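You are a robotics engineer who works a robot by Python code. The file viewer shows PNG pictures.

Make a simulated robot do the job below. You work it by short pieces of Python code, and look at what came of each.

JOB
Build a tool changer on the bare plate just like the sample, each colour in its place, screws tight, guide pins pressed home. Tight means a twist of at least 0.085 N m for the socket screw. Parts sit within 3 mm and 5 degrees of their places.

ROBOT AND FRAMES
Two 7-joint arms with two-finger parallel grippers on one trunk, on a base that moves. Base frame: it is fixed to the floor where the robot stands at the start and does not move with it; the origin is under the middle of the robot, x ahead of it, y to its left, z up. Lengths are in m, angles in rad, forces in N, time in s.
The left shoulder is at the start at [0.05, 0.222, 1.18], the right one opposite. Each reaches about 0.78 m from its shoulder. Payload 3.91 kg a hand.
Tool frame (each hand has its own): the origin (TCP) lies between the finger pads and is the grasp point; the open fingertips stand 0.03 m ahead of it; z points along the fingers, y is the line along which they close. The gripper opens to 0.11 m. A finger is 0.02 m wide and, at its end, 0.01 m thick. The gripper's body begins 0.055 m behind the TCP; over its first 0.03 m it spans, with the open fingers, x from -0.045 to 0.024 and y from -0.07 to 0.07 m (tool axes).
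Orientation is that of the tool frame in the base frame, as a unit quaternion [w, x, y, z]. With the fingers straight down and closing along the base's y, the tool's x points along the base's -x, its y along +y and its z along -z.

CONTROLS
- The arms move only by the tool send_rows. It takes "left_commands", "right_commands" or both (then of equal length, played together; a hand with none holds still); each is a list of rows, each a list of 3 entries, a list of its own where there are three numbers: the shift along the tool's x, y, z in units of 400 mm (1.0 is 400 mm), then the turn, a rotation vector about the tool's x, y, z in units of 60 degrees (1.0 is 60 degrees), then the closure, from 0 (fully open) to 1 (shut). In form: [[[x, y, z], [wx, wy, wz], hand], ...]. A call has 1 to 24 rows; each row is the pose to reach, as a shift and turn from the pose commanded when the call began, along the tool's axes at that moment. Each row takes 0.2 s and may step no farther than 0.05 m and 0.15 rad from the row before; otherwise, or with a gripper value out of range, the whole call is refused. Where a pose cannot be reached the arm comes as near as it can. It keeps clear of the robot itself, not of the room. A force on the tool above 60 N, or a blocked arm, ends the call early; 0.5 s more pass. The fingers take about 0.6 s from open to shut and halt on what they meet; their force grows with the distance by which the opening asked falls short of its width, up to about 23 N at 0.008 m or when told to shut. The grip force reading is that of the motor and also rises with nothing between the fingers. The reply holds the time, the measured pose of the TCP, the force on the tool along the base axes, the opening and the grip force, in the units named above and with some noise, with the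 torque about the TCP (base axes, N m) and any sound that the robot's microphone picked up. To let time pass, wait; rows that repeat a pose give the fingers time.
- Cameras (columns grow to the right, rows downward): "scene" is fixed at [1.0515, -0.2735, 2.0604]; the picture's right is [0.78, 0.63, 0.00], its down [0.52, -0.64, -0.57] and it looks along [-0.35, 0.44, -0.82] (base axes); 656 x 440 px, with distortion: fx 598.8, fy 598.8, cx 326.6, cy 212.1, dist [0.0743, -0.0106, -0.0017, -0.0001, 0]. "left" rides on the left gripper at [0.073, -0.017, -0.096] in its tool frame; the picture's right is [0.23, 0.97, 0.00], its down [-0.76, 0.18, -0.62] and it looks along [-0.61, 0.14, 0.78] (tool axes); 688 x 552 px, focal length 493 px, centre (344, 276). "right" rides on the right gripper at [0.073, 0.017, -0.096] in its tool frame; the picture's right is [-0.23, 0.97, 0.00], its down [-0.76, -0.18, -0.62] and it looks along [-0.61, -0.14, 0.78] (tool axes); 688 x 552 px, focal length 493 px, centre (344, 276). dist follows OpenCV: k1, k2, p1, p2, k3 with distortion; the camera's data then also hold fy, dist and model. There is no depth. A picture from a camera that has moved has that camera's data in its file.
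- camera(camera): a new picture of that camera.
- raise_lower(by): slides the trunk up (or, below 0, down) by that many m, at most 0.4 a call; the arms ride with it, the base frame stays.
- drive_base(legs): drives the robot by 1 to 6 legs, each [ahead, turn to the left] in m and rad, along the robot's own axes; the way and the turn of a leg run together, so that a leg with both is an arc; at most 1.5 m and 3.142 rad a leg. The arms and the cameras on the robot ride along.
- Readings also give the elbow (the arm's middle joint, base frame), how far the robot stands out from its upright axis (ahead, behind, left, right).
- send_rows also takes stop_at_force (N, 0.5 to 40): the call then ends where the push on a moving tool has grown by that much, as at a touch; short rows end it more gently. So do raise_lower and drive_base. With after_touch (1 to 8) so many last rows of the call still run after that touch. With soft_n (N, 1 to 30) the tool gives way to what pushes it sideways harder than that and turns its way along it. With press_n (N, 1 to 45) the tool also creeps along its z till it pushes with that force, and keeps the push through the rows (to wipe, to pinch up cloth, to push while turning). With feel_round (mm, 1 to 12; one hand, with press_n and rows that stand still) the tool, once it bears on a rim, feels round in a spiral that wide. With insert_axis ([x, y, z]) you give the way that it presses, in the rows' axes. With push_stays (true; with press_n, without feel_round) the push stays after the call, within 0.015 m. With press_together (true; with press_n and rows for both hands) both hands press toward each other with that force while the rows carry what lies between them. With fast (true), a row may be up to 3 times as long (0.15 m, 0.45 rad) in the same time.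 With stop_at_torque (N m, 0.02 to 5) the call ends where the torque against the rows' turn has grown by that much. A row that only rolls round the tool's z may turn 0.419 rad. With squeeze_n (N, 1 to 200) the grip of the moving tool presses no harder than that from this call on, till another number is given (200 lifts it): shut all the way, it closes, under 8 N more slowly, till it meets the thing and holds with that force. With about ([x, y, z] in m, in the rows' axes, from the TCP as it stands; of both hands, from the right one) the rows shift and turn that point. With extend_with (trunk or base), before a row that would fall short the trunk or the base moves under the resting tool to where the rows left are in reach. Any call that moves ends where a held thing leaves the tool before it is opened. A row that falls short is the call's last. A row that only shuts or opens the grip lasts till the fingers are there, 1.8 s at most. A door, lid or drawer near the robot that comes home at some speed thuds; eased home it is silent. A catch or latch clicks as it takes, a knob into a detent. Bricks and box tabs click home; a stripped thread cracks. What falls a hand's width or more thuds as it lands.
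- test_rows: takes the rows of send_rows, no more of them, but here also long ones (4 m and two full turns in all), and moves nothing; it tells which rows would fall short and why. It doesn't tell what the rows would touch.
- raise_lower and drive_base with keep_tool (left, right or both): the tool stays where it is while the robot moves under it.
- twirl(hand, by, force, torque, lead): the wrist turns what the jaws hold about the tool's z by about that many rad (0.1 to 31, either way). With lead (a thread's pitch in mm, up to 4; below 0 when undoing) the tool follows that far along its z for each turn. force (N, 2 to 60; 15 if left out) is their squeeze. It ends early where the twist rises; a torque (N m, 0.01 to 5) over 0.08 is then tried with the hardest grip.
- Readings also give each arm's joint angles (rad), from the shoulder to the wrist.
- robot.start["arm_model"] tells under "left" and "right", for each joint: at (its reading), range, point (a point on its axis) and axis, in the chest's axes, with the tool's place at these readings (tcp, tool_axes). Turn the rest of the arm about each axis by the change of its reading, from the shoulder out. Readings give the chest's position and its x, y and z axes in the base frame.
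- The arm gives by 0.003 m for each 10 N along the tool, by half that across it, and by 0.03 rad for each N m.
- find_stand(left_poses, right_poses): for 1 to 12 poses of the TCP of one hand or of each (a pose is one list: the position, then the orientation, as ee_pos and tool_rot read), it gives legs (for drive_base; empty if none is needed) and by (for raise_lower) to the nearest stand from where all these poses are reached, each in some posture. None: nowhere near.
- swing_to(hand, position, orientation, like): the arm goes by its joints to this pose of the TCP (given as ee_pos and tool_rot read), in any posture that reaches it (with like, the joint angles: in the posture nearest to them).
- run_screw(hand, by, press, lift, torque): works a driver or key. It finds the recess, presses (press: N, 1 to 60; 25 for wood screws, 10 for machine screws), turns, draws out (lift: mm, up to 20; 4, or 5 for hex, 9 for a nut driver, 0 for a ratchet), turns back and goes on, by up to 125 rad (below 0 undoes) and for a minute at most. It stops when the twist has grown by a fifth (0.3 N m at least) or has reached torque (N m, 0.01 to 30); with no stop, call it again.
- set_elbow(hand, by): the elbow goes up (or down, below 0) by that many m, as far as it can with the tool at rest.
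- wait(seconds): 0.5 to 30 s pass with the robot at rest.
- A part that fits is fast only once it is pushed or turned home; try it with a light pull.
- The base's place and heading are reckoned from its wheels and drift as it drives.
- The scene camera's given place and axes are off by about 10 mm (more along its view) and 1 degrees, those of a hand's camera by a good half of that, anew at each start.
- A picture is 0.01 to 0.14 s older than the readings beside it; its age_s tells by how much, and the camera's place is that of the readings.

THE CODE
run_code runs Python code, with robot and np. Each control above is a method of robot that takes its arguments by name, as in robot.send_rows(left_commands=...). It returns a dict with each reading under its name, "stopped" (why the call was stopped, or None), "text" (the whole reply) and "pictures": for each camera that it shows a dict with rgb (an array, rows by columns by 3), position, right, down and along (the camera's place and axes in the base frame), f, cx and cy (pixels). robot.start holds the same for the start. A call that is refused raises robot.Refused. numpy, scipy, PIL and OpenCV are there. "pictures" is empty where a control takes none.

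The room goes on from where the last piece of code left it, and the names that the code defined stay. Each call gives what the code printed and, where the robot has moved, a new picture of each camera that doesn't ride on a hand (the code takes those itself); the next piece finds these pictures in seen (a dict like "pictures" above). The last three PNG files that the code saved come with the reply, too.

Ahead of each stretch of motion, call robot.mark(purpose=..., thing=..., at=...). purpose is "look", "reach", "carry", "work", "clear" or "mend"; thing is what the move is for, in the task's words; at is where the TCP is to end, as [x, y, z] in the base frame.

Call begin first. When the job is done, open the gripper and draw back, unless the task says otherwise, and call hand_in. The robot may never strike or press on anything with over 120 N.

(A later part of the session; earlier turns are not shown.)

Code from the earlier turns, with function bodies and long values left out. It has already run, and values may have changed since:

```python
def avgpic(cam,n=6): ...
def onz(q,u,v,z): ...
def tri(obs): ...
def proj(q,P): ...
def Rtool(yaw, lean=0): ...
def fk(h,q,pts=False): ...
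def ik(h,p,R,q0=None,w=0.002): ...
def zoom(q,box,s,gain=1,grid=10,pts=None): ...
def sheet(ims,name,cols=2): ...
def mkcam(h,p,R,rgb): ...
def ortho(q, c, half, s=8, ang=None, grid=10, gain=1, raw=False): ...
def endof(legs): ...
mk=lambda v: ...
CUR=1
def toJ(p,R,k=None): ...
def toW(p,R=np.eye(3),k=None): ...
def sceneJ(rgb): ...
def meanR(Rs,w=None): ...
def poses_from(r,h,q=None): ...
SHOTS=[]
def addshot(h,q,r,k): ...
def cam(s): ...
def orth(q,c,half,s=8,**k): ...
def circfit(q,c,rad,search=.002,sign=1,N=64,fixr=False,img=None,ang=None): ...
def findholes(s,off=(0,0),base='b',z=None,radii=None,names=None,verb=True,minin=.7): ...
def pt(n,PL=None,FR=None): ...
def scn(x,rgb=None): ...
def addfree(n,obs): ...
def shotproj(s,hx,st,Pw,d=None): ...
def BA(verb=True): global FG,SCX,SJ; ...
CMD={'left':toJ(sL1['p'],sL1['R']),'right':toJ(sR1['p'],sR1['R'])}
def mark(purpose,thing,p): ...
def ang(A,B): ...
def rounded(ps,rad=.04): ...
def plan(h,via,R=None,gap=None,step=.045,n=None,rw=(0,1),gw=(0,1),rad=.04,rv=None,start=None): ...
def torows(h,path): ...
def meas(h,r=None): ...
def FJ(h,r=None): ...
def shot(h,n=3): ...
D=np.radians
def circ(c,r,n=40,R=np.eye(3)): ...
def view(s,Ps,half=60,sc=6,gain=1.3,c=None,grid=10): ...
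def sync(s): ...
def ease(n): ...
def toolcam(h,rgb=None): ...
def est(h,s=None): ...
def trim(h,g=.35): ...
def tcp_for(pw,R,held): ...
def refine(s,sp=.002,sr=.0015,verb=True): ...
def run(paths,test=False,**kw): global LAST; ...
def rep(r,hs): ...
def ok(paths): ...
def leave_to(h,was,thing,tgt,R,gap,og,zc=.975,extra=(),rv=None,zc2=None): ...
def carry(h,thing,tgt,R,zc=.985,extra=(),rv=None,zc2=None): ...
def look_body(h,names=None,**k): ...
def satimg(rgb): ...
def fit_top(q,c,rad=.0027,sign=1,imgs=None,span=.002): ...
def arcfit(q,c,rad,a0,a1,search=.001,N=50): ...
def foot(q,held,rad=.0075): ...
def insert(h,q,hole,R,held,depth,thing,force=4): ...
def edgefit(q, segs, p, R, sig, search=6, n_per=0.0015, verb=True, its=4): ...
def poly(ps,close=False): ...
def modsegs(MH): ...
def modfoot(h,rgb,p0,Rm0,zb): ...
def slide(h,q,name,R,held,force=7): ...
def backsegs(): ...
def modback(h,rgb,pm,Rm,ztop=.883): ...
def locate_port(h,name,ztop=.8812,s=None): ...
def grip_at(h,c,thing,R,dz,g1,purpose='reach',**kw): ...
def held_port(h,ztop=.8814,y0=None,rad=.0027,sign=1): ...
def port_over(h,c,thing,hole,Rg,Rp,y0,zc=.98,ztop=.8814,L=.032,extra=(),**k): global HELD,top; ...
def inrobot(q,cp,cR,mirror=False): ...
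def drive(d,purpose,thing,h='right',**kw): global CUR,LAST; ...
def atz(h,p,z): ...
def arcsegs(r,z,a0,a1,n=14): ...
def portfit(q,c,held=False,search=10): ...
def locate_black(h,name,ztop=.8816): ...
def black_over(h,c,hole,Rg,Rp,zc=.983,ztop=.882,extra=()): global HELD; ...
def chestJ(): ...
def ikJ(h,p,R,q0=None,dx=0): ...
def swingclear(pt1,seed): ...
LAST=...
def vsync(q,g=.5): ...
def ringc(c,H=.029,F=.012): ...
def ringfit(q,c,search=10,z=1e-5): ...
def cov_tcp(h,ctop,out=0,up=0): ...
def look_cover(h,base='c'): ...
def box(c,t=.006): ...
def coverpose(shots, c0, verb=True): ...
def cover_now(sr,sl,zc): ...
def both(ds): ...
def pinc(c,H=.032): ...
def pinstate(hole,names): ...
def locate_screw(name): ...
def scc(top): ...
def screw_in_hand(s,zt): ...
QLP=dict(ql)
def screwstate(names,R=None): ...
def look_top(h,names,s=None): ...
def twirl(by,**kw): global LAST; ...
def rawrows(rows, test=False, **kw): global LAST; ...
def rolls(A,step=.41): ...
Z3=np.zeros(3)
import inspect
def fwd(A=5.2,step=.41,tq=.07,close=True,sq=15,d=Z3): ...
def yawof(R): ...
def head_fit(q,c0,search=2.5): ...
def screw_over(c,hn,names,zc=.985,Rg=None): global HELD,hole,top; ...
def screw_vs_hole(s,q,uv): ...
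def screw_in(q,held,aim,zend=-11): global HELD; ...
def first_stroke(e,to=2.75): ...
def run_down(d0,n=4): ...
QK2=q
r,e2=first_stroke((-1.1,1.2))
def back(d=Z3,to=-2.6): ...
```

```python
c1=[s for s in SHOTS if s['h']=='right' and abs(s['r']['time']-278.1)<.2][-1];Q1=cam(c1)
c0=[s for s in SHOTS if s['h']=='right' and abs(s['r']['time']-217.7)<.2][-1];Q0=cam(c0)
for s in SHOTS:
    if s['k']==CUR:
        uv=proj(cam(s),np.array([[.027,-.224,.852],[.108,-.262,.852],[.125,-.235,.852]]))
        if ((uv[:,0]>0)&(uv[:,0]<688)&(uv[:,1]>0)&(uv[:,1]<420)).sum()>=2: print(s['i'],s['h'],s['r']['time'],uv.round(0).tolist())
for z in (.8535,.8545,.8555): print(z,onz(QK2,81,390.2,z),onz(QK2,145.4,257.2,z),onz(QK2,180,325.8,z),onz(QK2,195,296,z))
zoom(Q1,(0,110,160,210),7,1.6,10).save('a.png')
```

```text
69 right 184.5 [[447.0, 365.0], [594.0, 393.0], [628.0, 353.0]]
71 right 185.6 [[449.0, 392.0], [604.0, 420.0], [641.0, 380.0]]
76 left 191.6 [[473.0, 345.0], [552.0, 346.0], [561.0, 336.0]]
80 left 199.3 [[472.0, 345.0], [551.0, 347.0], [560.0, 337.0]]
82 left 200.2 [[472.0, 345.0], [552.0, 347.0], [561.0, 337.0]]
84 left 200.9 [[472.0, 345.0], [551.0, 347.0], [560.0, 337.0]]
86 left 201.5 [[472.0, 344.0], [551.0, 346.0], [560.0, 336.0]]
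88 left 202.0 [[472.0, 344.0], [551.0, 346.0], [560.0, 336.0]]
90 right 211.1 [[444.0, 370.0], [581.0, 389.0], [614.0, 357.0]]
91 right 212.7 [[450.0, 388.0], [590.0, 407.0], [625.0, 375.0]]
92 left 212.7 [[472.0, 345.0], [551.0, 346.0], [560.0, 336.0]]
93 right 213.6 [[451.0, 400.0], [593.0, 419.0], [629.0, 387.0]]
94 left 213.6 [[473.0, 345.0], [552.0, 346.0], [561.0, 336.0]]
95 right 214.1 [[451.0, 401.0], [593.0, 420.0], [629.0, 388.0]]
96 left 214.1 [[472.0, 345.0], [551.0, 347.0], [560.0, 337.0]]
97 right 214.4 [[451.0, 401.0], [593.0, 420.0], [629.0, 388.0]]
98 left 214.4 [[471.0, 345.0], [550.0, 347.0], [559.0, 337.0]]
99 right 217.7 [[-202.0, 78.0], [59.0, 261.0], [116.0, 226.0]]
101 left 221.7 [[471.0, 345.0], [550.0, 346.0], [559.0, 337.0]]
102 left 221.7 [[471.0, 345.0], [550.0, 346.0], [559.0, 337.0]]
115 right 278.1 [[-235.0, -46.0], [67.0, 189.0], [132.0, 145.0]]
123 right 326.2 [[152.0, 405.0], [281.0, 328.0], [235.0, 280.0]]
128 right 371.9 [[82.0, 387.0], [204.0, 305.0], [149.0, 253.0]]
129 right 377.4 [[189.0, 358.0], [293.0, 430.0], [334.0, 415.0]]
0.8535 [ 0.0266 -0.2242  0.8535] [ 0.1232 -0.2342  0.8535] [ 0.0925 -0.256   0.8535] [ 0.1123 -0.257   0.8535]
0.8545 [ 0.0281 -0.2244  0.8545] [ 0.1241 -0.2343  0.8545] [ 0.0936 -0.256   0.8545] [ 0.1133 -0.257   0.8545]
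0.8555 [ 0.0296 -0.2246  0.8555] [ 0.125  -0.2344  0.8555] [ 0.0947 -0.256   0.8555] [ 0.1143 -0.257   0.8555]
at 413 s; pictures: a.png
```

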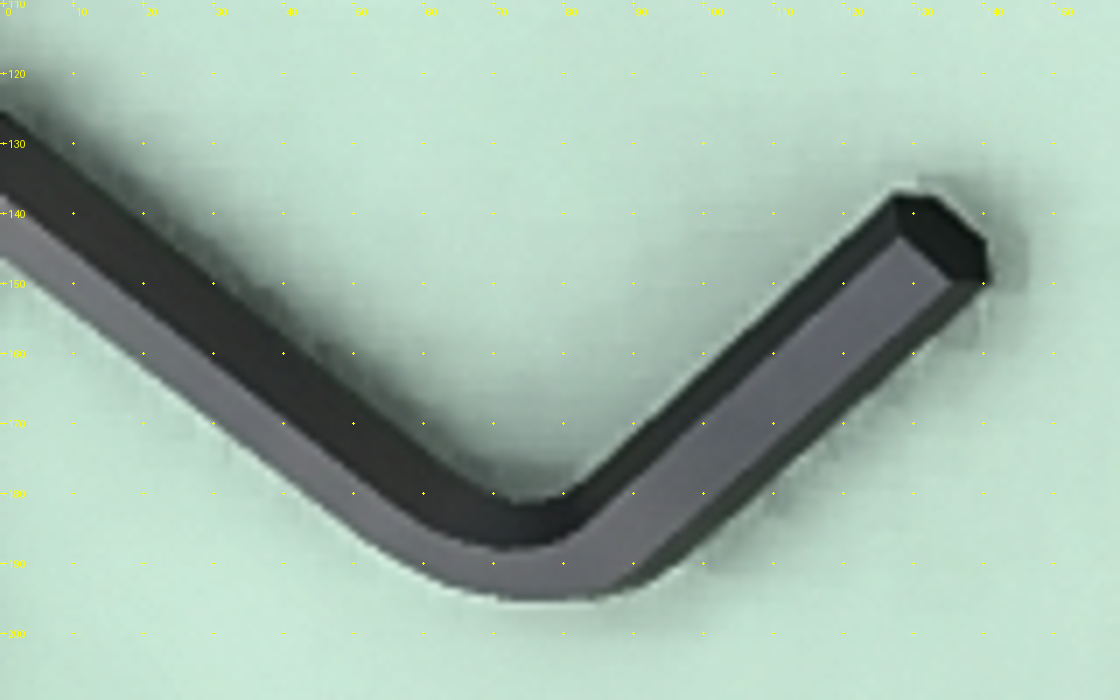

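```python
print(tri([(Q1,131.7,146.7),(QK2,145.4,257.2)]))
Q9=cam(SHOTS[90]);Q129=cam(SHOTS[129])
sheet([zoom(Q9,(425,335,635,405),6,1.6,10),zoom(Q129,(170,335,240,395),6,1.6,10)],'a.png',1)
```

```text
(array([ 0.1253, -0.2341,  0.8552]), [np.float64(0.0005701206215885196), np.float64(0.0005701206215885315)])
at 413 s; pictures: a.png
```

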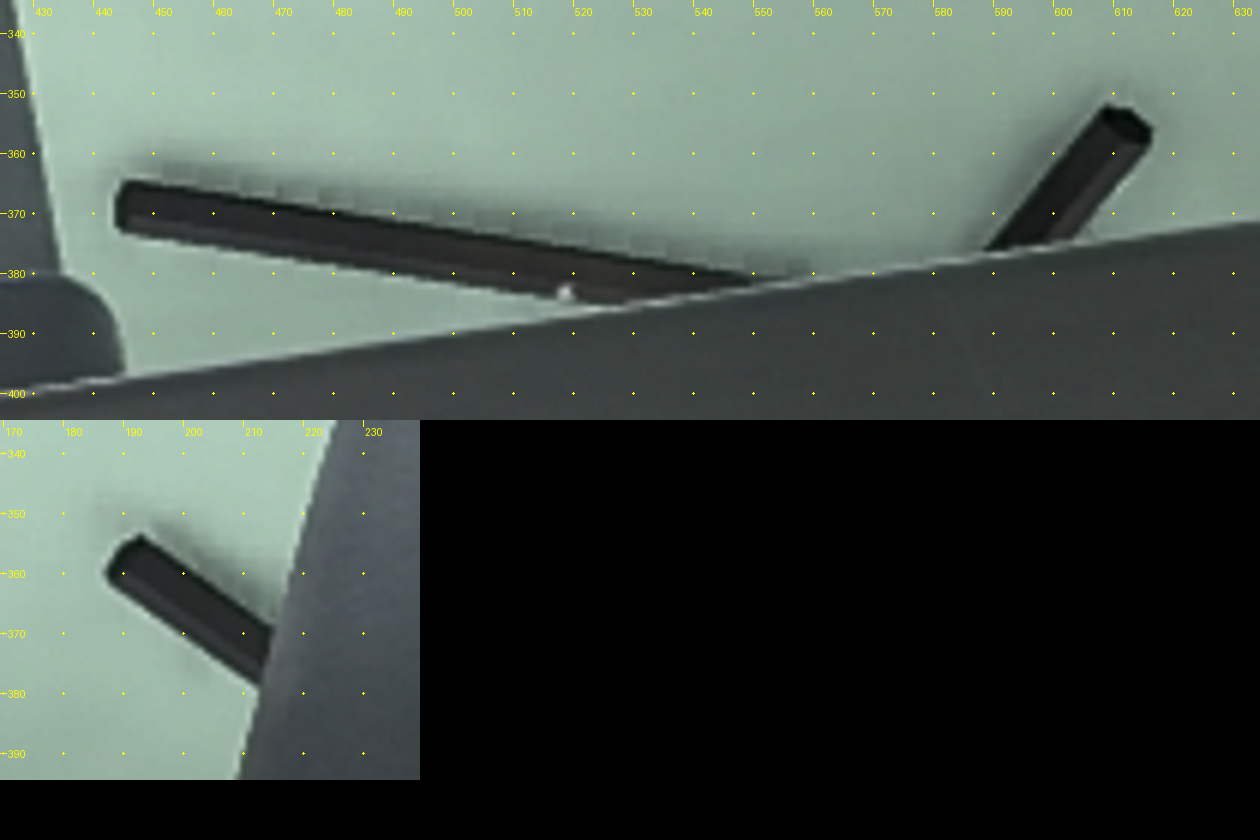

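```python
E,e=tri([(Q9,444.8,368.8),(Q129,190,357.3),(QK2,79.6,387.2)]);T,e2_=tri([(Q9,612.3,355.3),(Q1,134.2,143.7),(QK2,147.3,253.6)]);print(E,e,T,e2_)
zk=.855
l1=np.array([onz(Q1,2,143.2,zk),onz(Q1,50,181.7,zk)]);l2=np.array([onz(Q1,131.7,146.7,zk),onz(Q1,95,180.2,zk)]);l3=np.array([onz(QK2,81,390.2,zk),onz(QK2,180,325.4,zk)])
az=lambda l:np.degrees(np.arctan2(*(l[0]-l[1])[1::-1]))
print(az(l1),az(l2)+90,az(l3))
KA=D(az(l3));ka=np.array([np.cos(KA),np.sin(KA),0]);kn=np.array([0,0,-1.]);kb=np.cross(kn,ka)
KL=(E-T)@ka;KS=(T-E)@kb;KB=E-KL*ka;KB[2]=.8525;print(KL,KS,KB)
RK=Rtool(KA);pg=KB+.069*ka+[0,0,.029]
print('pick',pg,ikJ('right',pg,RK,[1.5,.4,-1.7,1.8,-1.6,1.4,1.5]))
def RP(azd):
    z=np.array([np.cos(D(azd)),np.sin(D(azd)),0]);x=np.array([0,0,1.]);return np.c_[x,np.cross(z,x),z]
for azd in (70,90,110):
    p=np.array([.05,-.2,.99]);print(azd,ikJ('right',p,RP(azd),[1.2,.6,-1.4,1.8,-.6,.9,-1.0]),np.degrees(ang(RK,RP(azd))))
    pl=p+RP(azd)[:,2]*.028+[0,0,.069-.015];print('   left',ikJ('left',pl,Rtool(D(azd+90))))
for hn in ('sfr','sfl','snl','snr'):
    print(hn,ikJ('left',pt('b:'+hn)+[0,0,.012+.072],Rtool(D(-150))))
```

```text
[ 0.0272 -0.2229  0.8522] [np.float64(0.00016152644893670953), np.float64(0.00020298863864706118), np.float64(0.0002717959466622869)] [ 0.1247 -0.2342  0.8518] [np.float64(0.0004667266315467166), np.float64(0.0008647114787274379), np.float64(0.0007170033938275179)]
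153.38629538514593 154.18039378382844 154.34848445495467
0.09282518366855039 0.03199576052346998 [ 0.1108 -0.2631  0.8525]
pick [ 0.0486 -0.2332  0.8815] (array([ 1.4548,  0.6847, -1.774 ,  1.9997, -1.7712,  1.3592,  1.8059]), np.float64(9.286385340624275e-06), np.float64(7.417334637672339e-05))
70 (array([ 0.237 ,  1.0424, -0.7052,  2.1396, -0.5457,  0.377 , -1.6897]), np.float64(4.7979339963332004e-05), np.float64(0.0003035249922919585)) 123.31481004167608
   left (array([ 1.649 ,  0.0483, -1.4415,  1.5483,  1.6465, -1.7053, -1.9932]), np.float64(1.1593879375706438e-05), np.float64(7.381164749730625e-05))
90 (array([ 0.6483,  1.0382, -1.0482,  1.9017, -0.3574,  0.7888, -1.778 ]), np.float64(2.186522649978614e-05), np.float64(0.00019719678713035353)) 135.7620115296807
   left (array([ 1.6539,  0.0587, -1.4447,  1.5914,  1.6571, -1.6996, -1.6109]), np.float64(1.751099797715725e-05), np.float64(0.00011064455637341589))
110 (array([ 0.8518,  0.8831, -1.168 ,  1.6393, -0.3941,  1.214 , -1.7251]), np.float64(1.3038837095744746e-05), np.float64(0.00011833680724413541)) 149.04268183919777
   left (array([ 1.6626,  0.0572, -1.4513,  1.622 ,  1.6694, -1.6902, -1.2292]), np.float64(2.3275268274245704e-05), np.float64(0.00015096450734229896))
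sfr (array([ 1.4728,  0.4361, -1.4649,  1.9403,  1.511 , -1.6627, -1.1341]), np.float64(2.8942800528794487e-05), np.float64(0.00019311193379982402))
sfl (array([ 1.4587,  0.8596, -1.4412,  2.1086,  1.5308, -1.6465, -1.3881]), np.float64(2.8699619599014057e-05), np.float64(0.00018300836280486896))
snl (array([ 1.4378,  0.9561, -1.4296,  2.4311,  1.5454, -1.6499, -1.1623]), np.float64(3.5552511034302916e-05), np.float64(0.00021403284669450928))
snr (array([ 1.4424,  0.4364, -1.4544,  2.2338,  1.5168, -1.6909, -0.8435]), np.float64(3.741332335190798e-05), np.float64(0.00023246491621796875))
at 413 s; pictures: none, as the robot has not moved
```

```python
KA=D(154.2);ka=np.array([np.cos(KA),np.sin(KA),0]);kb=np.cross(kn,ka);KL=.0928;KS=.032;KB=E-KL*ka;KB[2]=.852;RK=Rtool(KA);KB0=KB.copy()
tgt=np.r_[(KB+.072*ka)[:2],.900]
r=leave_to('right','socket screw','hex key',tgt,RK,.026,.0135,zc=.985,zc2=.96)
s=shot('right');trim('right',.5);q=mkcam('right',*CMD['right'],s['rgb'])
def keypts(B,a,b,n=24):
    nn=np.cross(a,b);P=[]
    for t in np.arange(6)*np.pi/3:
        for u in np.linspace(.008,KL,n):P.append(B+a*u+.00289*(np.cos(t)*b+np.sin(t)*nn))
        for u in np.linspace(.008,KS,n//3):P.append(B+b*u+.00289*(np.cos(t)*a+np.sin(t)*nn))
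    return np.array(P)
zoom(q,(230,0,470,300),4,1.5,20,proj(q,keypts(KB,ka,kb))).save('a.png')
```

```text
every row is in reach
right t 413.8 p [ 42.1 -61.6 932.5] err [ 0.7  0.  -0.2] [ 3. -3. -7.] F [-0.3  0.6  0.1] T [-0.02, 0.0, 0.0] gap 0.0137 0.1 q [ 1.39  0.13 -1.53  1.7  -1.75  1.6   2.75] trunk 0.071
right t 416.2 p [  44.5 -233.2  899.2] err [-1.4 -1.3 -0.8] [-5. -7.  3.] F [-0.7 -0.7  0. ] T [0.02, -0.03, 0.01] gap 0.0256 0.0 q [ 1.31  0.7  -1.55  2.03 -1.82  1.53  1.79] trunk 0.071
at 416 s; pictures: scene, a.png
```

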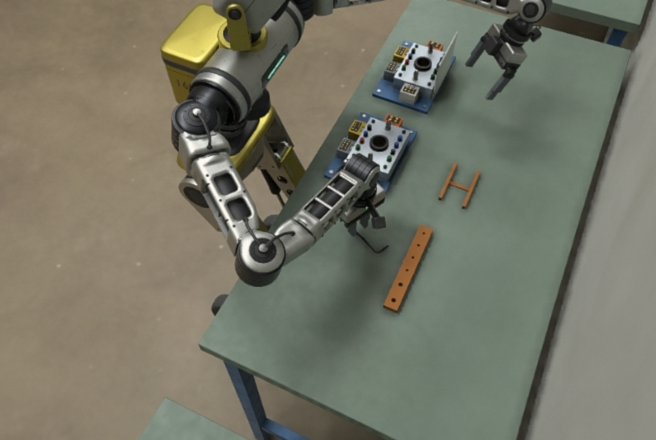

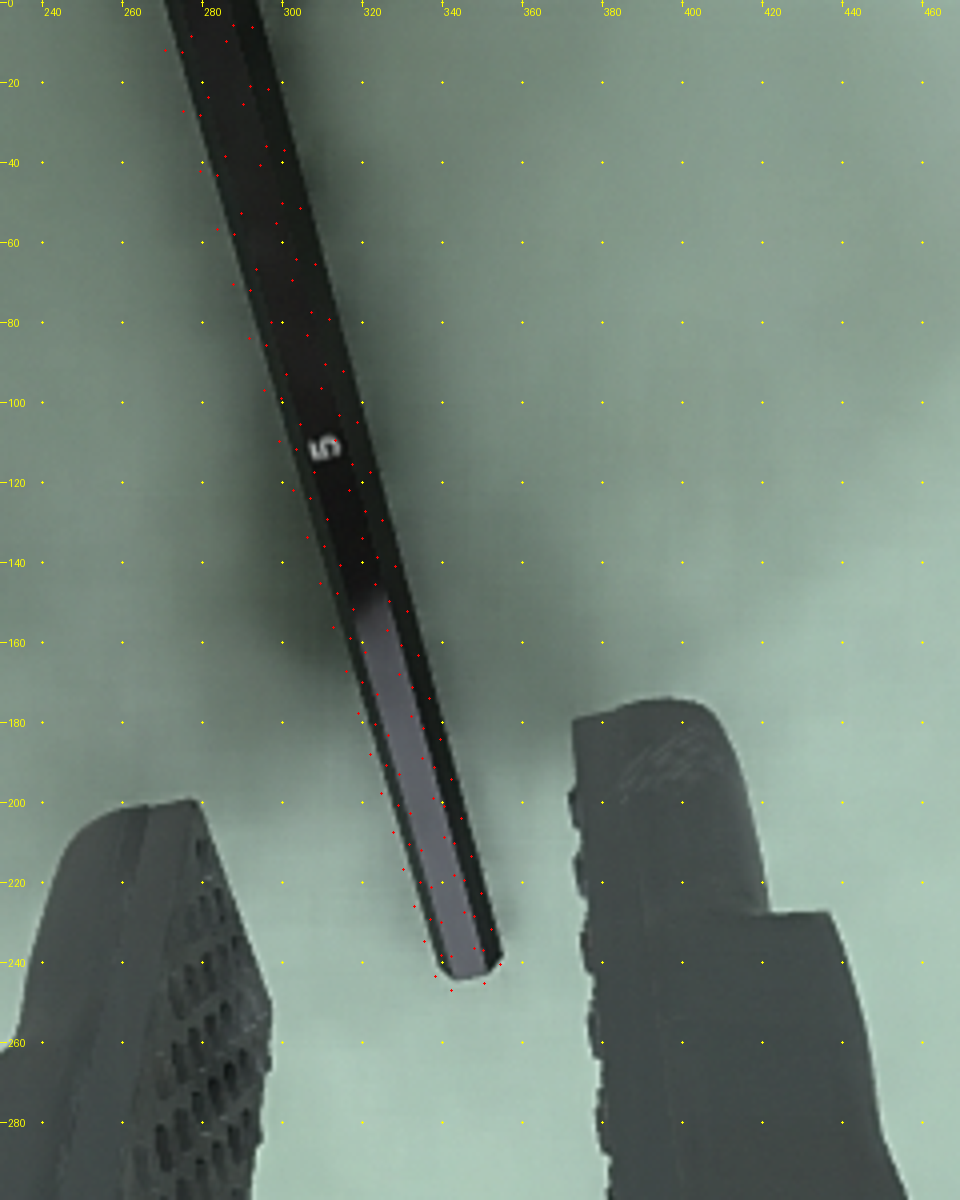

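```python
pg=(KB+.0715*ka+RK[:,1]*.0006)
pa=[(np.r_[pg[:2],z],RK,g) for z,g in ((.896,.021),(.891,.016),(.886,.014),(.883,.014),(.8815,.014),(.8805,.014),(.8797,.014),(.879,.014))]
mark('reach','hex key',np.r_[pg[:2],.880]);r=run({'right':pa},stop_at_force=2,squeeze_n=200)
print(est('right')[0],CMD['right'][0])
```

```text
right t 418.1 p [  45.8 -233.2  881. ] err [-0.3 -0.5  2. ] [ 4. -1.  3.] F [-0.3  1.1 -0.3] T [-0.01, 0.01, 0.02] gap 0.0129 0.2 q [ 1.27  0.7  -1.57  2.01 -1.86  1.49  1.78] trunk 0.071
[ 0.0464 -0.2329  0.8802] [ 0.0461 -0.2327  0.879 ]
at 418 s; pictures: scene
```

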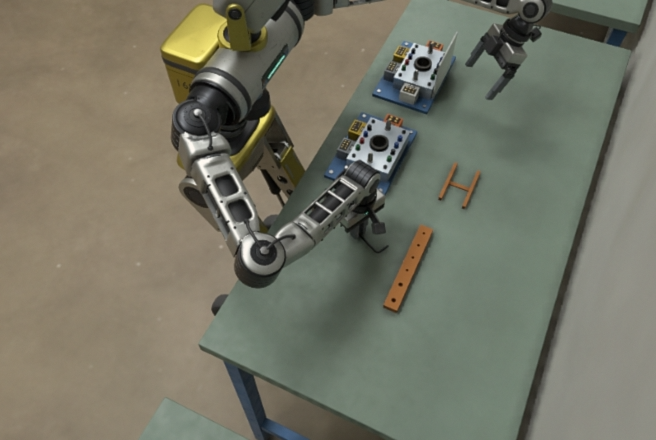

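```python
qa=q;s=shot('right');q=cam(s);print(q['p'])
ql=dict(QLP);ql['rgb']=avgpic('left',8)['rgb']
sheet([zoom(q,(260,110,410,300),5,1.7,20,proj(q,keypts(KB,ka,kb))),view(ql,[circ(np.r_[pg[:2],.8495],.01,8)],35,10,1.4)],'a.png')
```

```text
[ 0.0463 -0.2327  0.8807]
at 418 s; pictures: a.png
```

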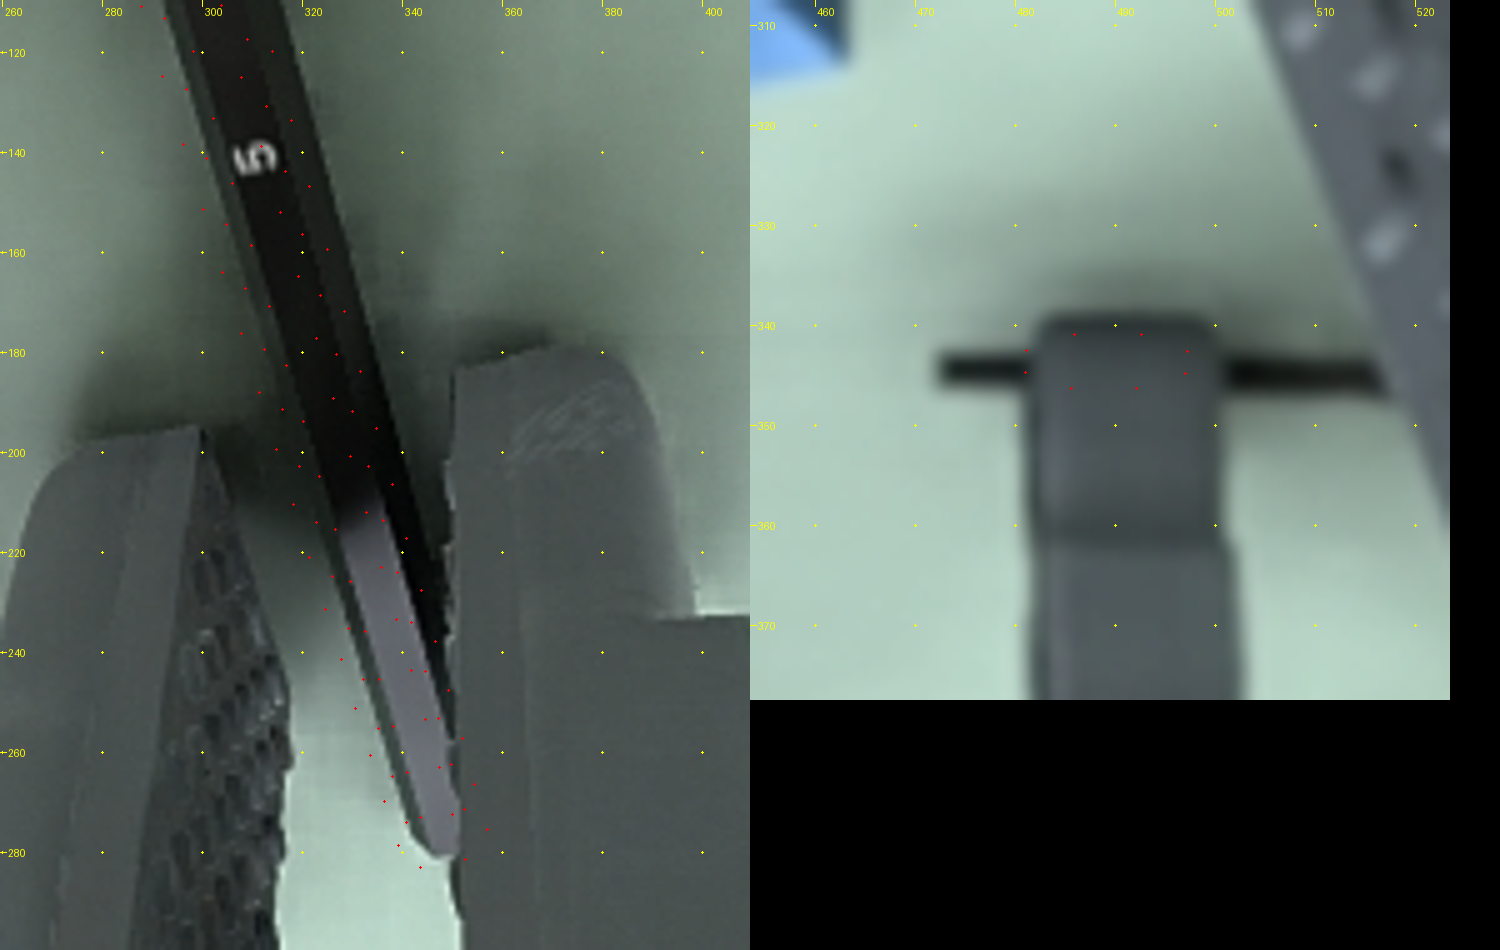

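```python
r=run({'right':[(CMD['right'][0],CMD['right'][1],0)]});trim('right',.5)
s=shot('right');tc=toolcam('right',s['rgb'])
kB=np.array([.0725,0,.0282]);zoom(tc,(230,0,470,300),4,1.7,20,proj(tc,keypts(kB,np.array([-1.,0,0]),np.array([0,-1.,0])))).save('a.png');IMK=s['rgb']
```

```text
right t 418.7 p [  45.7 -233.2  880.9] err [-0.4 -0.5  1.9] [ 4. -1.  3.] F [-0.7 -1.3 -0.1] T [0.0, -0.01, -0.02] gap 0.0046 22.8 q [ 1.27  0.7  -1.57  2.01 -1.86  1.49  1.78] trunk 0.071
at 419 s; pictures: scene, a.png
```

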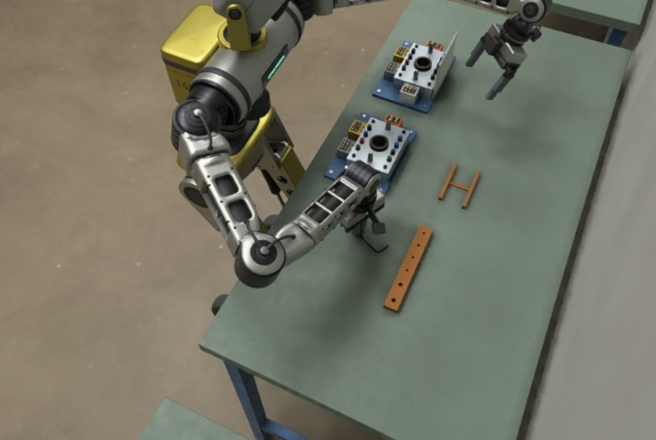

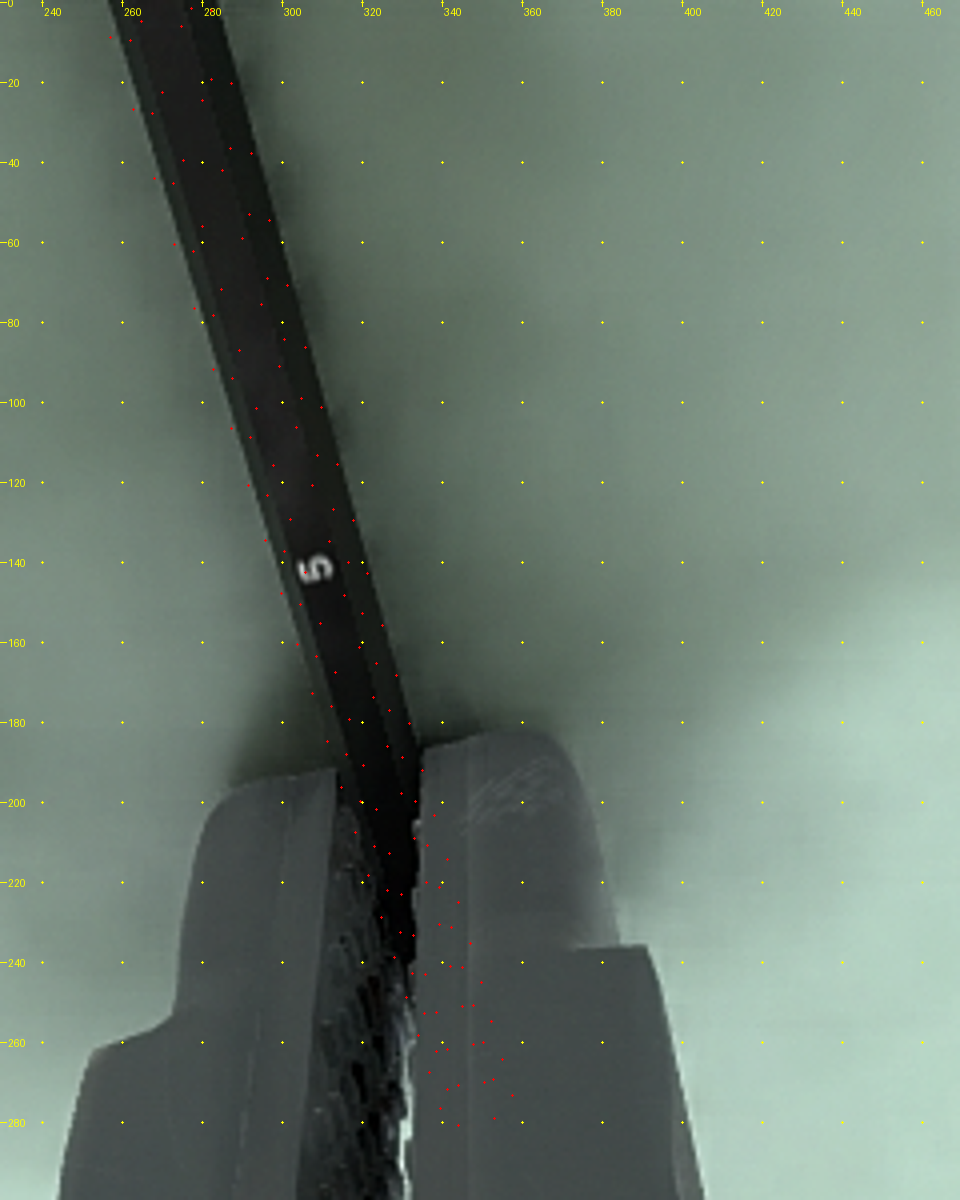

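```python
PH=np.array([.05,-.205,.975]);RH=RP(90);RF=Rtool(D(180));PICK=(CMD['right'][0].copy(),CMD['right'][1].copy())
Bh=PH+RH@kB;FG=Bh-[0,0,.018];FPRE=FG+[.04,0,.005]
p0=CMD['right'][0]
pr=plan('right',[p0+[0,0,.05],PH],RH,rw=(.08,1),n=24)
pl=plan('left',[[.13,-.06,FPRE[2]],FPRE],RF,.036,n=24,rad=.1)
run({'right':pr,'left':pl},test=True)
cp,cR=chestJ()
def simul(h,pa,every=4):
    qq=LAST[h+'_joint angles']
    for i,(p,R,g) in enumerate(pa):
        qq,e1,e2=ikJ(h,p,R,qq)
        if i%every==every-1 or i==len(pa)-1:
            P=fk(h,qq,True)[2];print(h,i,np.round(qq,2),'elbow',(cp+cR@P[3]).round(3),'wrist',(cp+cR@P[5]).round(3),round(e1,4))
simul('right',pr);simul('left',pl,6)
print(max(ang(a[1],b[1]) for a,b in zip(pr[:-1],pr[1:])),[round(p[0][2],3) for p in pr[:6]])
```

```text
every row is in reach
right 3 [ 1.28  0.77 -1.56  2.11 -1.93  1.42  1.71] elbow [-0.052 -0.524  1.104] wrist [ 0.027 -0.247  1.083] 0.0
right 7 [ 1.23  1.   -1.56  2.32 -2.18  1.09  1.44] elbow [-0.102 -0.571  1.109] wrist [-0.018 -0.296  1.081] 0.0
right 11 [ 1.16  1.2  -1.6   2.35 -2.32  0.59  1.08] elbow [-0.153 -0.602  1.117] wrist [-0.036 -0.345  1.058] 0.0
right 15 [ 1.6   1.2  -2.2   2.23 -2.24 -0.08  0.68] elbow [-0.146 -0.603  1.16 ] wrist [-0.022 -0.381  1.023] 0.0
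right 19 [ 1.64  1.06 -2.33  2.01 -2.53 -0.62  0.68] elbow [-0.111 -0.584  1.165] wrist [ 0.019 -0.397  0.989] 0.0
right 23 [ 1.59  0.97 -2.29  1.87 -2.62 -0.86  0.61] elbow [-0.09  -0.569  1.158] wrist [ 0.05  -0.395  0.975] 0.0
left 5 [ 1.55  0.74 -1.43  1.3   1.83 -1.8  -2.  ] elbow [-0.048  0.301  1.166] wrist [0.208 0.172 1.198] 0.0
left 11 [ 1.58  0.54 -1.44  1.47  1.77 -1.73 -1.85] elbow [-0.015  0.251  1.174] wrist [0.175 0.038 1.214] 0.0
left 17 [ 1.63  0.25 -1.46  1.48  1.7  -1.69 -1.77] elbow [0.014 0.169 1.187] wrist [ 0.131 -0.092  1.224] 0.0
left 23 [ 1.66  0.02 -1.49  1.42  1.64 -1.67 -1.75] elbow [0.019 0.101 1.195] wrist [ 0.09  -0.177  1.225] 0.0
0.12158585961120055 [np.float64(0.881), np.float64(0.885), np.float64(0.889), np.float64(0.894), np.float64(0.899), np.float64(0.904)]
at 419 s; pictures: scene
```

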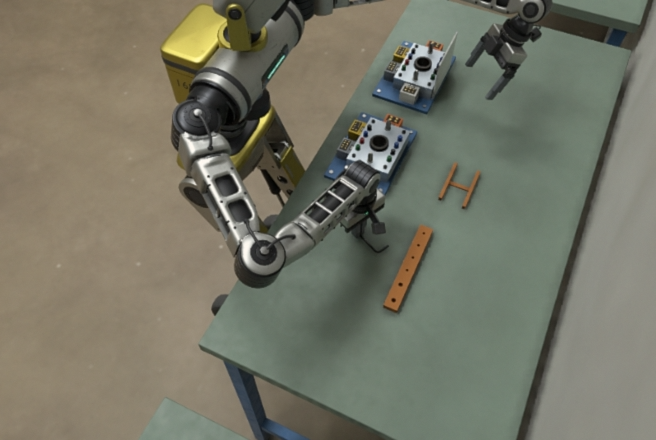

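```python
def sm(t,a,b):
    u=np.clip((t-a)/(b-a),0,1);return .5*u+.5*u*u*(3-2*u)
def keypath(pA,pB,n=24):
    ts=np.linspace(0,1,400);Rs=[Rtool(KA+(D(270)-KA)*sm(t,.04,.72),-np.pi/2*sm(t,.25,1)) for t in ts]
    ps=[np.r_[pA[:2]+(pB[:2]-pA[:2])*sm(t,.1,1),pA[2]+(pB[2]-pA[2])*(1-(1-t)**2.2)] for t in ts]
    s=np.r_[0,np.cumsum([max(ang(a,b),np.linalg.norm(c-d)*8) for a,b,c,d in zip(Rs[:-1],Rs[1:],ps[:-1],ps[1:])])]
    v=np.ones(n);v[0]=v[-1]=.45;v[1]=v[-2]=.85;u=np.r_[0,np.cumsum(v)/v.sum()];idx=[int(np.argmin(abs(s-x*s[-1]))) for x in u];return [(ps[i],Rs[i],0) for i in idx]
KP=keypath(p0,PH);pr=KP[1:]
print(max(ang(a[1],b[1]) for a,b in zip(pr[:-1],pr[1:])),[round(p[0][2],3) for p in pr[:6]])
run({'right':pr,'left':pl},test=True);simul('right',pr,3)
```

```text
0.139232343125862 [np.float64(0.887), np.float64(0.899), np.float64(0.908), np.float64(0.916), np.float64(0.923), np.float64(0.928)]
every row is in reach
right 2 [ 1.34  0.7  -1.55  2.03 -1.79  1.54  1.56] elbow [-0.037 -0.508  1.113] wrist [ 0.046 -0.232  1.098] 0.0
right 5 [ 1.39  0.7  -1.55  2.07 -1.76  1.54  1.19] elbow [-0.035 -0.508  1.126] wrist [ 0.041 -0.23   1.118] 0.0
right 8 [ 1.41  0.78 -1.55  2.18 -1.86  1.45  0.89] elbow [-0.047 -0.525  1.132] wrist [ 0.017 -0.243  1.128] 0.0
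right 11 [ 1.38  0.92 -1.53  2.27 -1.91  1.22  0.51] elbow [-0.077 -0.556  1.132] wrist [ 0.002 -0.278  1.127] 0.0
right 14 [ 1.32  1.07 -1.5   2.26 -1.77  0.91  0.01] elbow [-0.114 -0.583  1.129] wrist [ 0.008 -0.321  1.114] 0.0
right 17 [ 1.15  1.13 -1.39  2.12 -1.26  0.74 -0.76] elbow [-0.137 -0.593  1.112] wrist [ 0.035 -0.363  1.085] 0.0
right 20 [ 0.82  1.11 -1.15  1.98 -0.72  0.74 -1.41] elbow [-0.155 -0.59   1.072] wrist [ 0.049 -0.391  1.03 ] 0.0
right 23 [ 0.56  1.01 -0.97  1.87 -0.41  0.83 -1.78] elbow [-0.169 -0.576  1.029] wrist [ 0.05  -0.395  0.975] 0.0
at 419 s; pictures: scene
```

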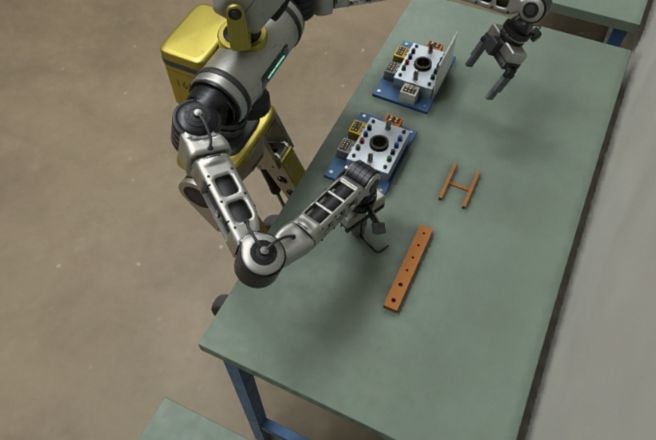

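```python
mark('carry','hex key',PH);r=run({'right':pr,'left':pl})
sr=shot('right');sl=shot('left');trim('right',.5);trim('left',.5)
qr=mkcam('right',*CMD['right'],sr['rgb']);ql=mkcam('left',*CMD['left'],sl['rgb'])
KPt=keypts(qr['p']+qr['R']@kB,-qr['R'][:,0],-qr['R'][:,1])
zoom(qr,(0,0,688,552),2,1.2,0,proj(qr,KPt)).save('a.png');zoom(ql,(0,0,688,552),2,1.2,0,proj(ql,KPt)).save('b.png');print(LAST['right_elbow'])
```

```text
right t 424.0 p [  51.6 -203.8  975.6] err [1.6 1.2 0.6] [-6.  3. -3.] F [-0.1  0.3 -0.7] T [-0.01, -0.05, 0.0] gap 0.0046 22.8 q [ 0.61  1.03 -1.04  1.86 -0.36  0.81 -1.81] trunk 0.071
left t 424.0 p [  91.5 -177.  1035.8] err [ 1.5 -0.2  1.3] [-8.  1.  1.] F [ 0.2  0.3 -0.5] T [-0.02, 0.01, -0.05] gap 0.0367 0.1 q [ 1.65  0.02 -1.47  1.41  1.63 -1.68 -1.76] trunk 0.071
[0.5183, -0.0432, 1.0387]
at 424 s; pictures: scene, a.png, b.png
```

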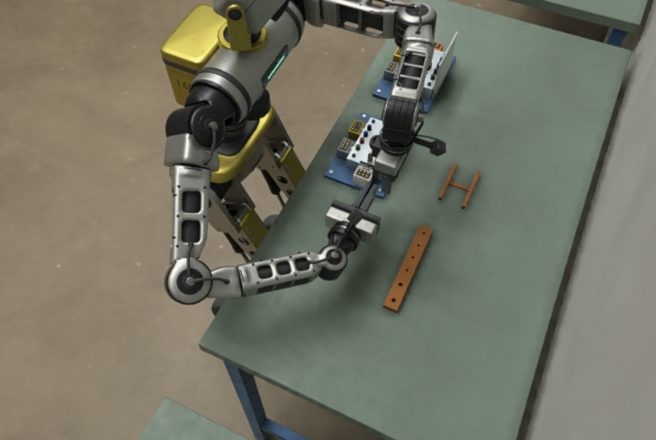

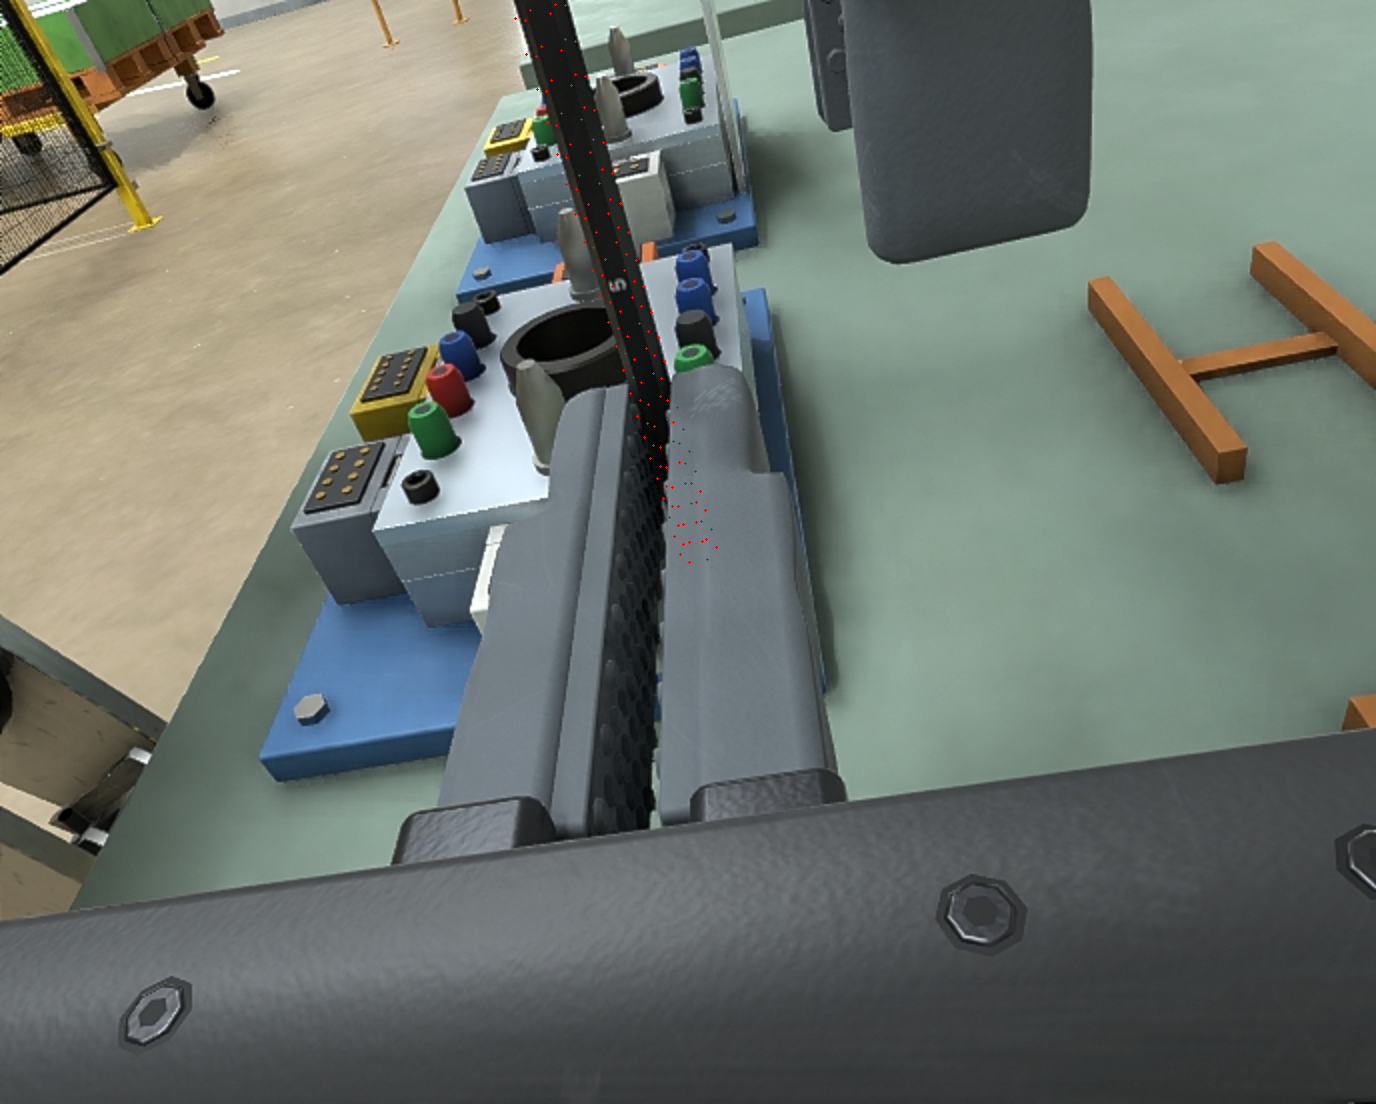

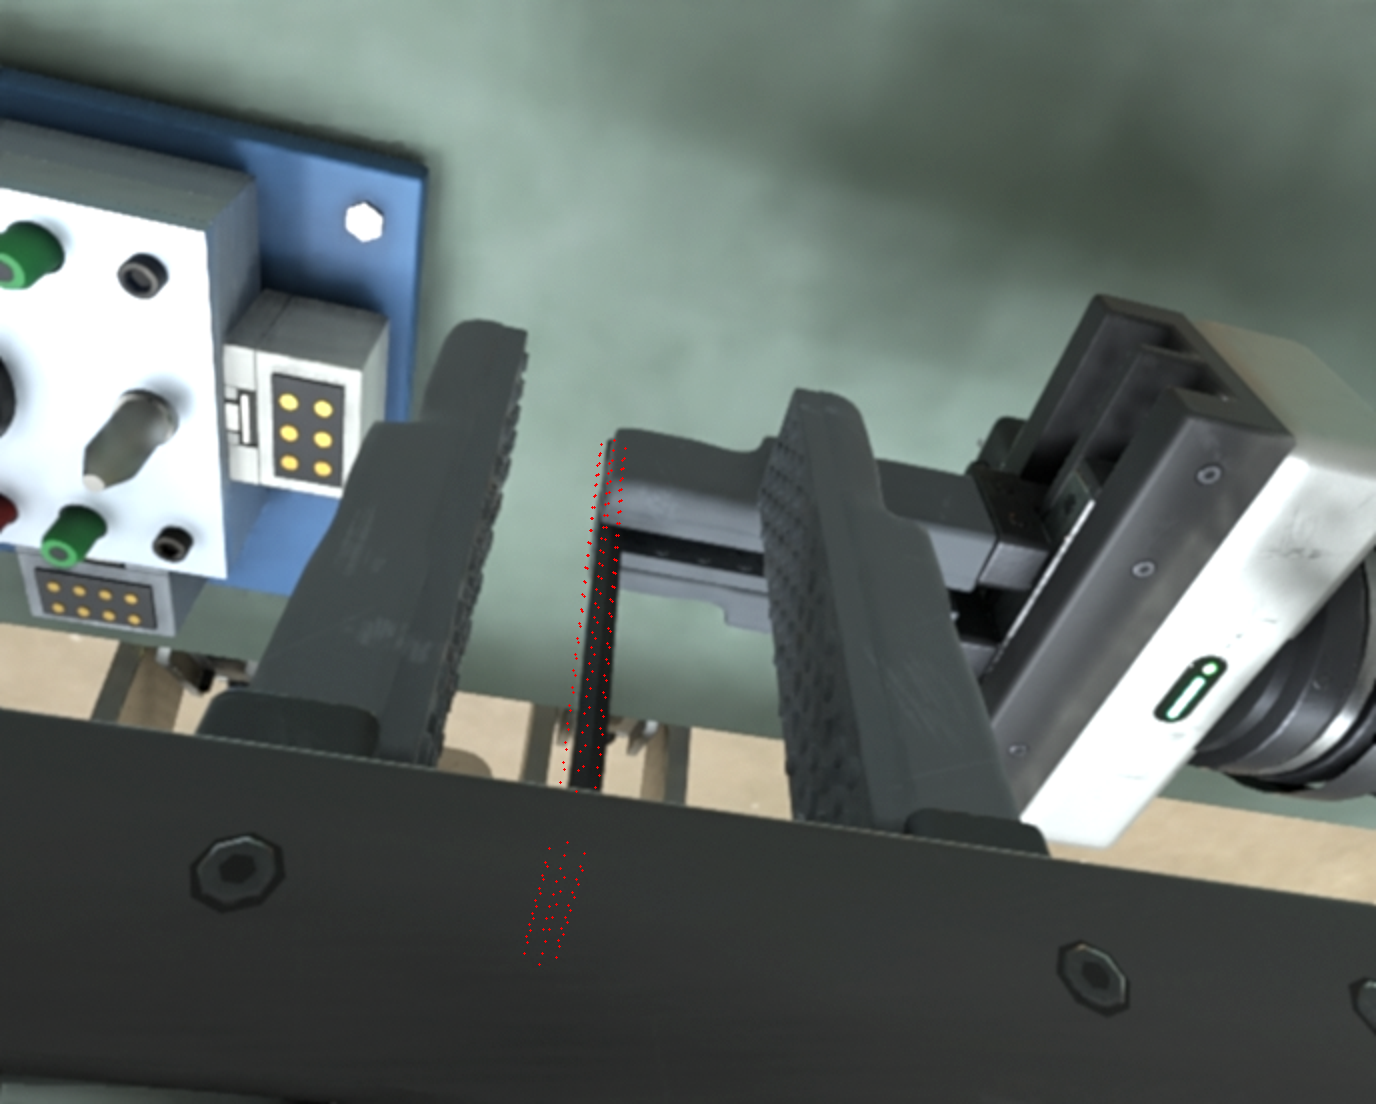

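```python
Bh=qr['p']+qr['R']@kB+[0,-.001,0];FG=Bh-[0,0,.018];print(Bh,CMD['left'][0])
pl=plan('left',[FG],RF,.016,n=5);mark('reach','hex key',FG);r=run({'left':pl})
sr=shot('right');sl=shot('left');trim('left',.4)
qr=mkcam('right',*CMD['right'],sr['rgb']);ql=mkcam('left',*CMD['left'],sl['rgb'])
KPt=keypts(Bh,-qr['R'][:,0],-qr['R'][:,1])
FP=np.array([ql['p']+ql['R']@[x,y,z] for x in (-.01,0,.01) for y in (.018,) for z in np.linspace(.01,.03,9)])
sheet([zoom(qr,(180,0,400,260),3.5,1.3,20,proj(qr,FP)),zoom(ql,(220,80,480,400),3,1.5,20,proj(ql,KPt))],'a.png')
```

```text
[ 0.0504 -0.1773  1.0473] [ 0.0904 -0.177   1.0351]
left t 425.3 p [  51.8 -177.1 1030.7] err [1.4 0.2 1.4] [ 2.  4. -1.] F [ 0.3  0.1 -0.8] T [-0.03, 0.02, -0.01] gap 0.0168 0.1 q [ 1.65  0.05 -1.48  1.58  1.65 -1.66 -1.61] trunk 0.071
at 425 s; pictures: scene, a.png
```

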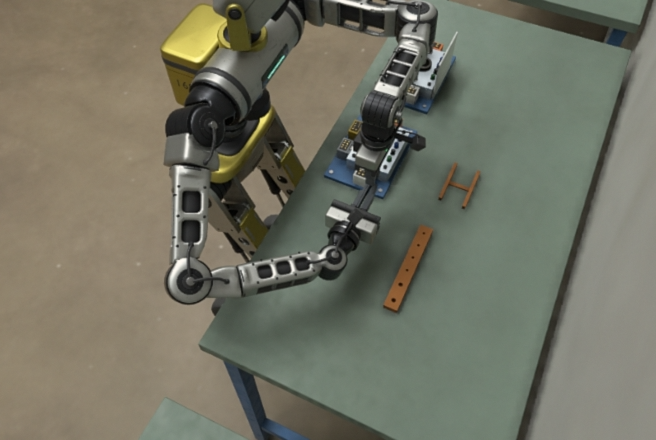

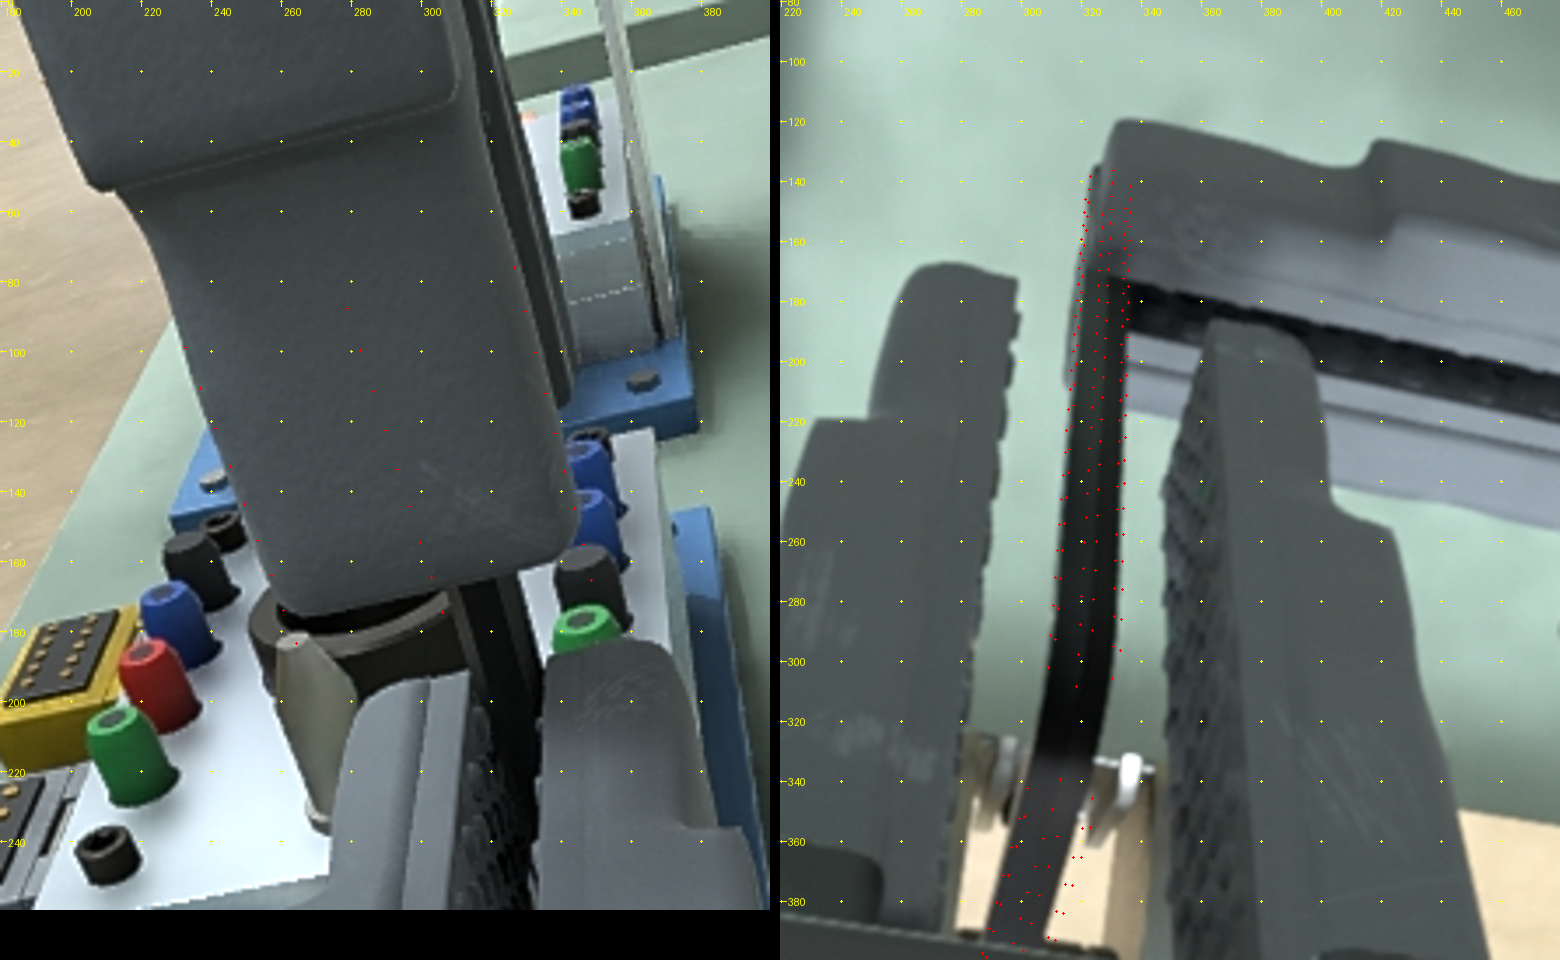

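```python
r=run({'left':[(*CMD['left'],0)]},squeeze_n=200);print(FJ('right'),LAST['right_finger_gap'])
sr=shot('right');sl=shot('left');trim('left',.3);HAND_L=(CMD['left'][0].copy(),CMD['left'][1].copy());HAND_R=(CMD['right'][0].copy(),CMD['right'][1].copy());SRH,SLH=sr,sl
qr=mkcam('right',*CMD['right'],sr['rgb']);ql=mkcam('left',*CMD['left'],sl['rgb'])
sheet([zoom(qr,(180,0,400,260),3.5,1.3,20),zoom(ql,(220,80,480,400),3,1.5,20,proj(ql,KPt))],'a.png')
```

```text
left t 425.9 p [  51.9 -176.9 1030.8] err [1.3 0.2 0.7] [-2.  2.  1.] F [ 0.2 -0.2  0.3] T [-0.12, -0.04, 0.02] gap 0.0048 23.1 q [ 1.65  0.05 -1.48  1.59  1.65 -1.66 -1.61] trunk 0.071
[-0.6073  0.0352 -0.2   ] 0.0046
at 426 s; pictures: scene, a.png
```

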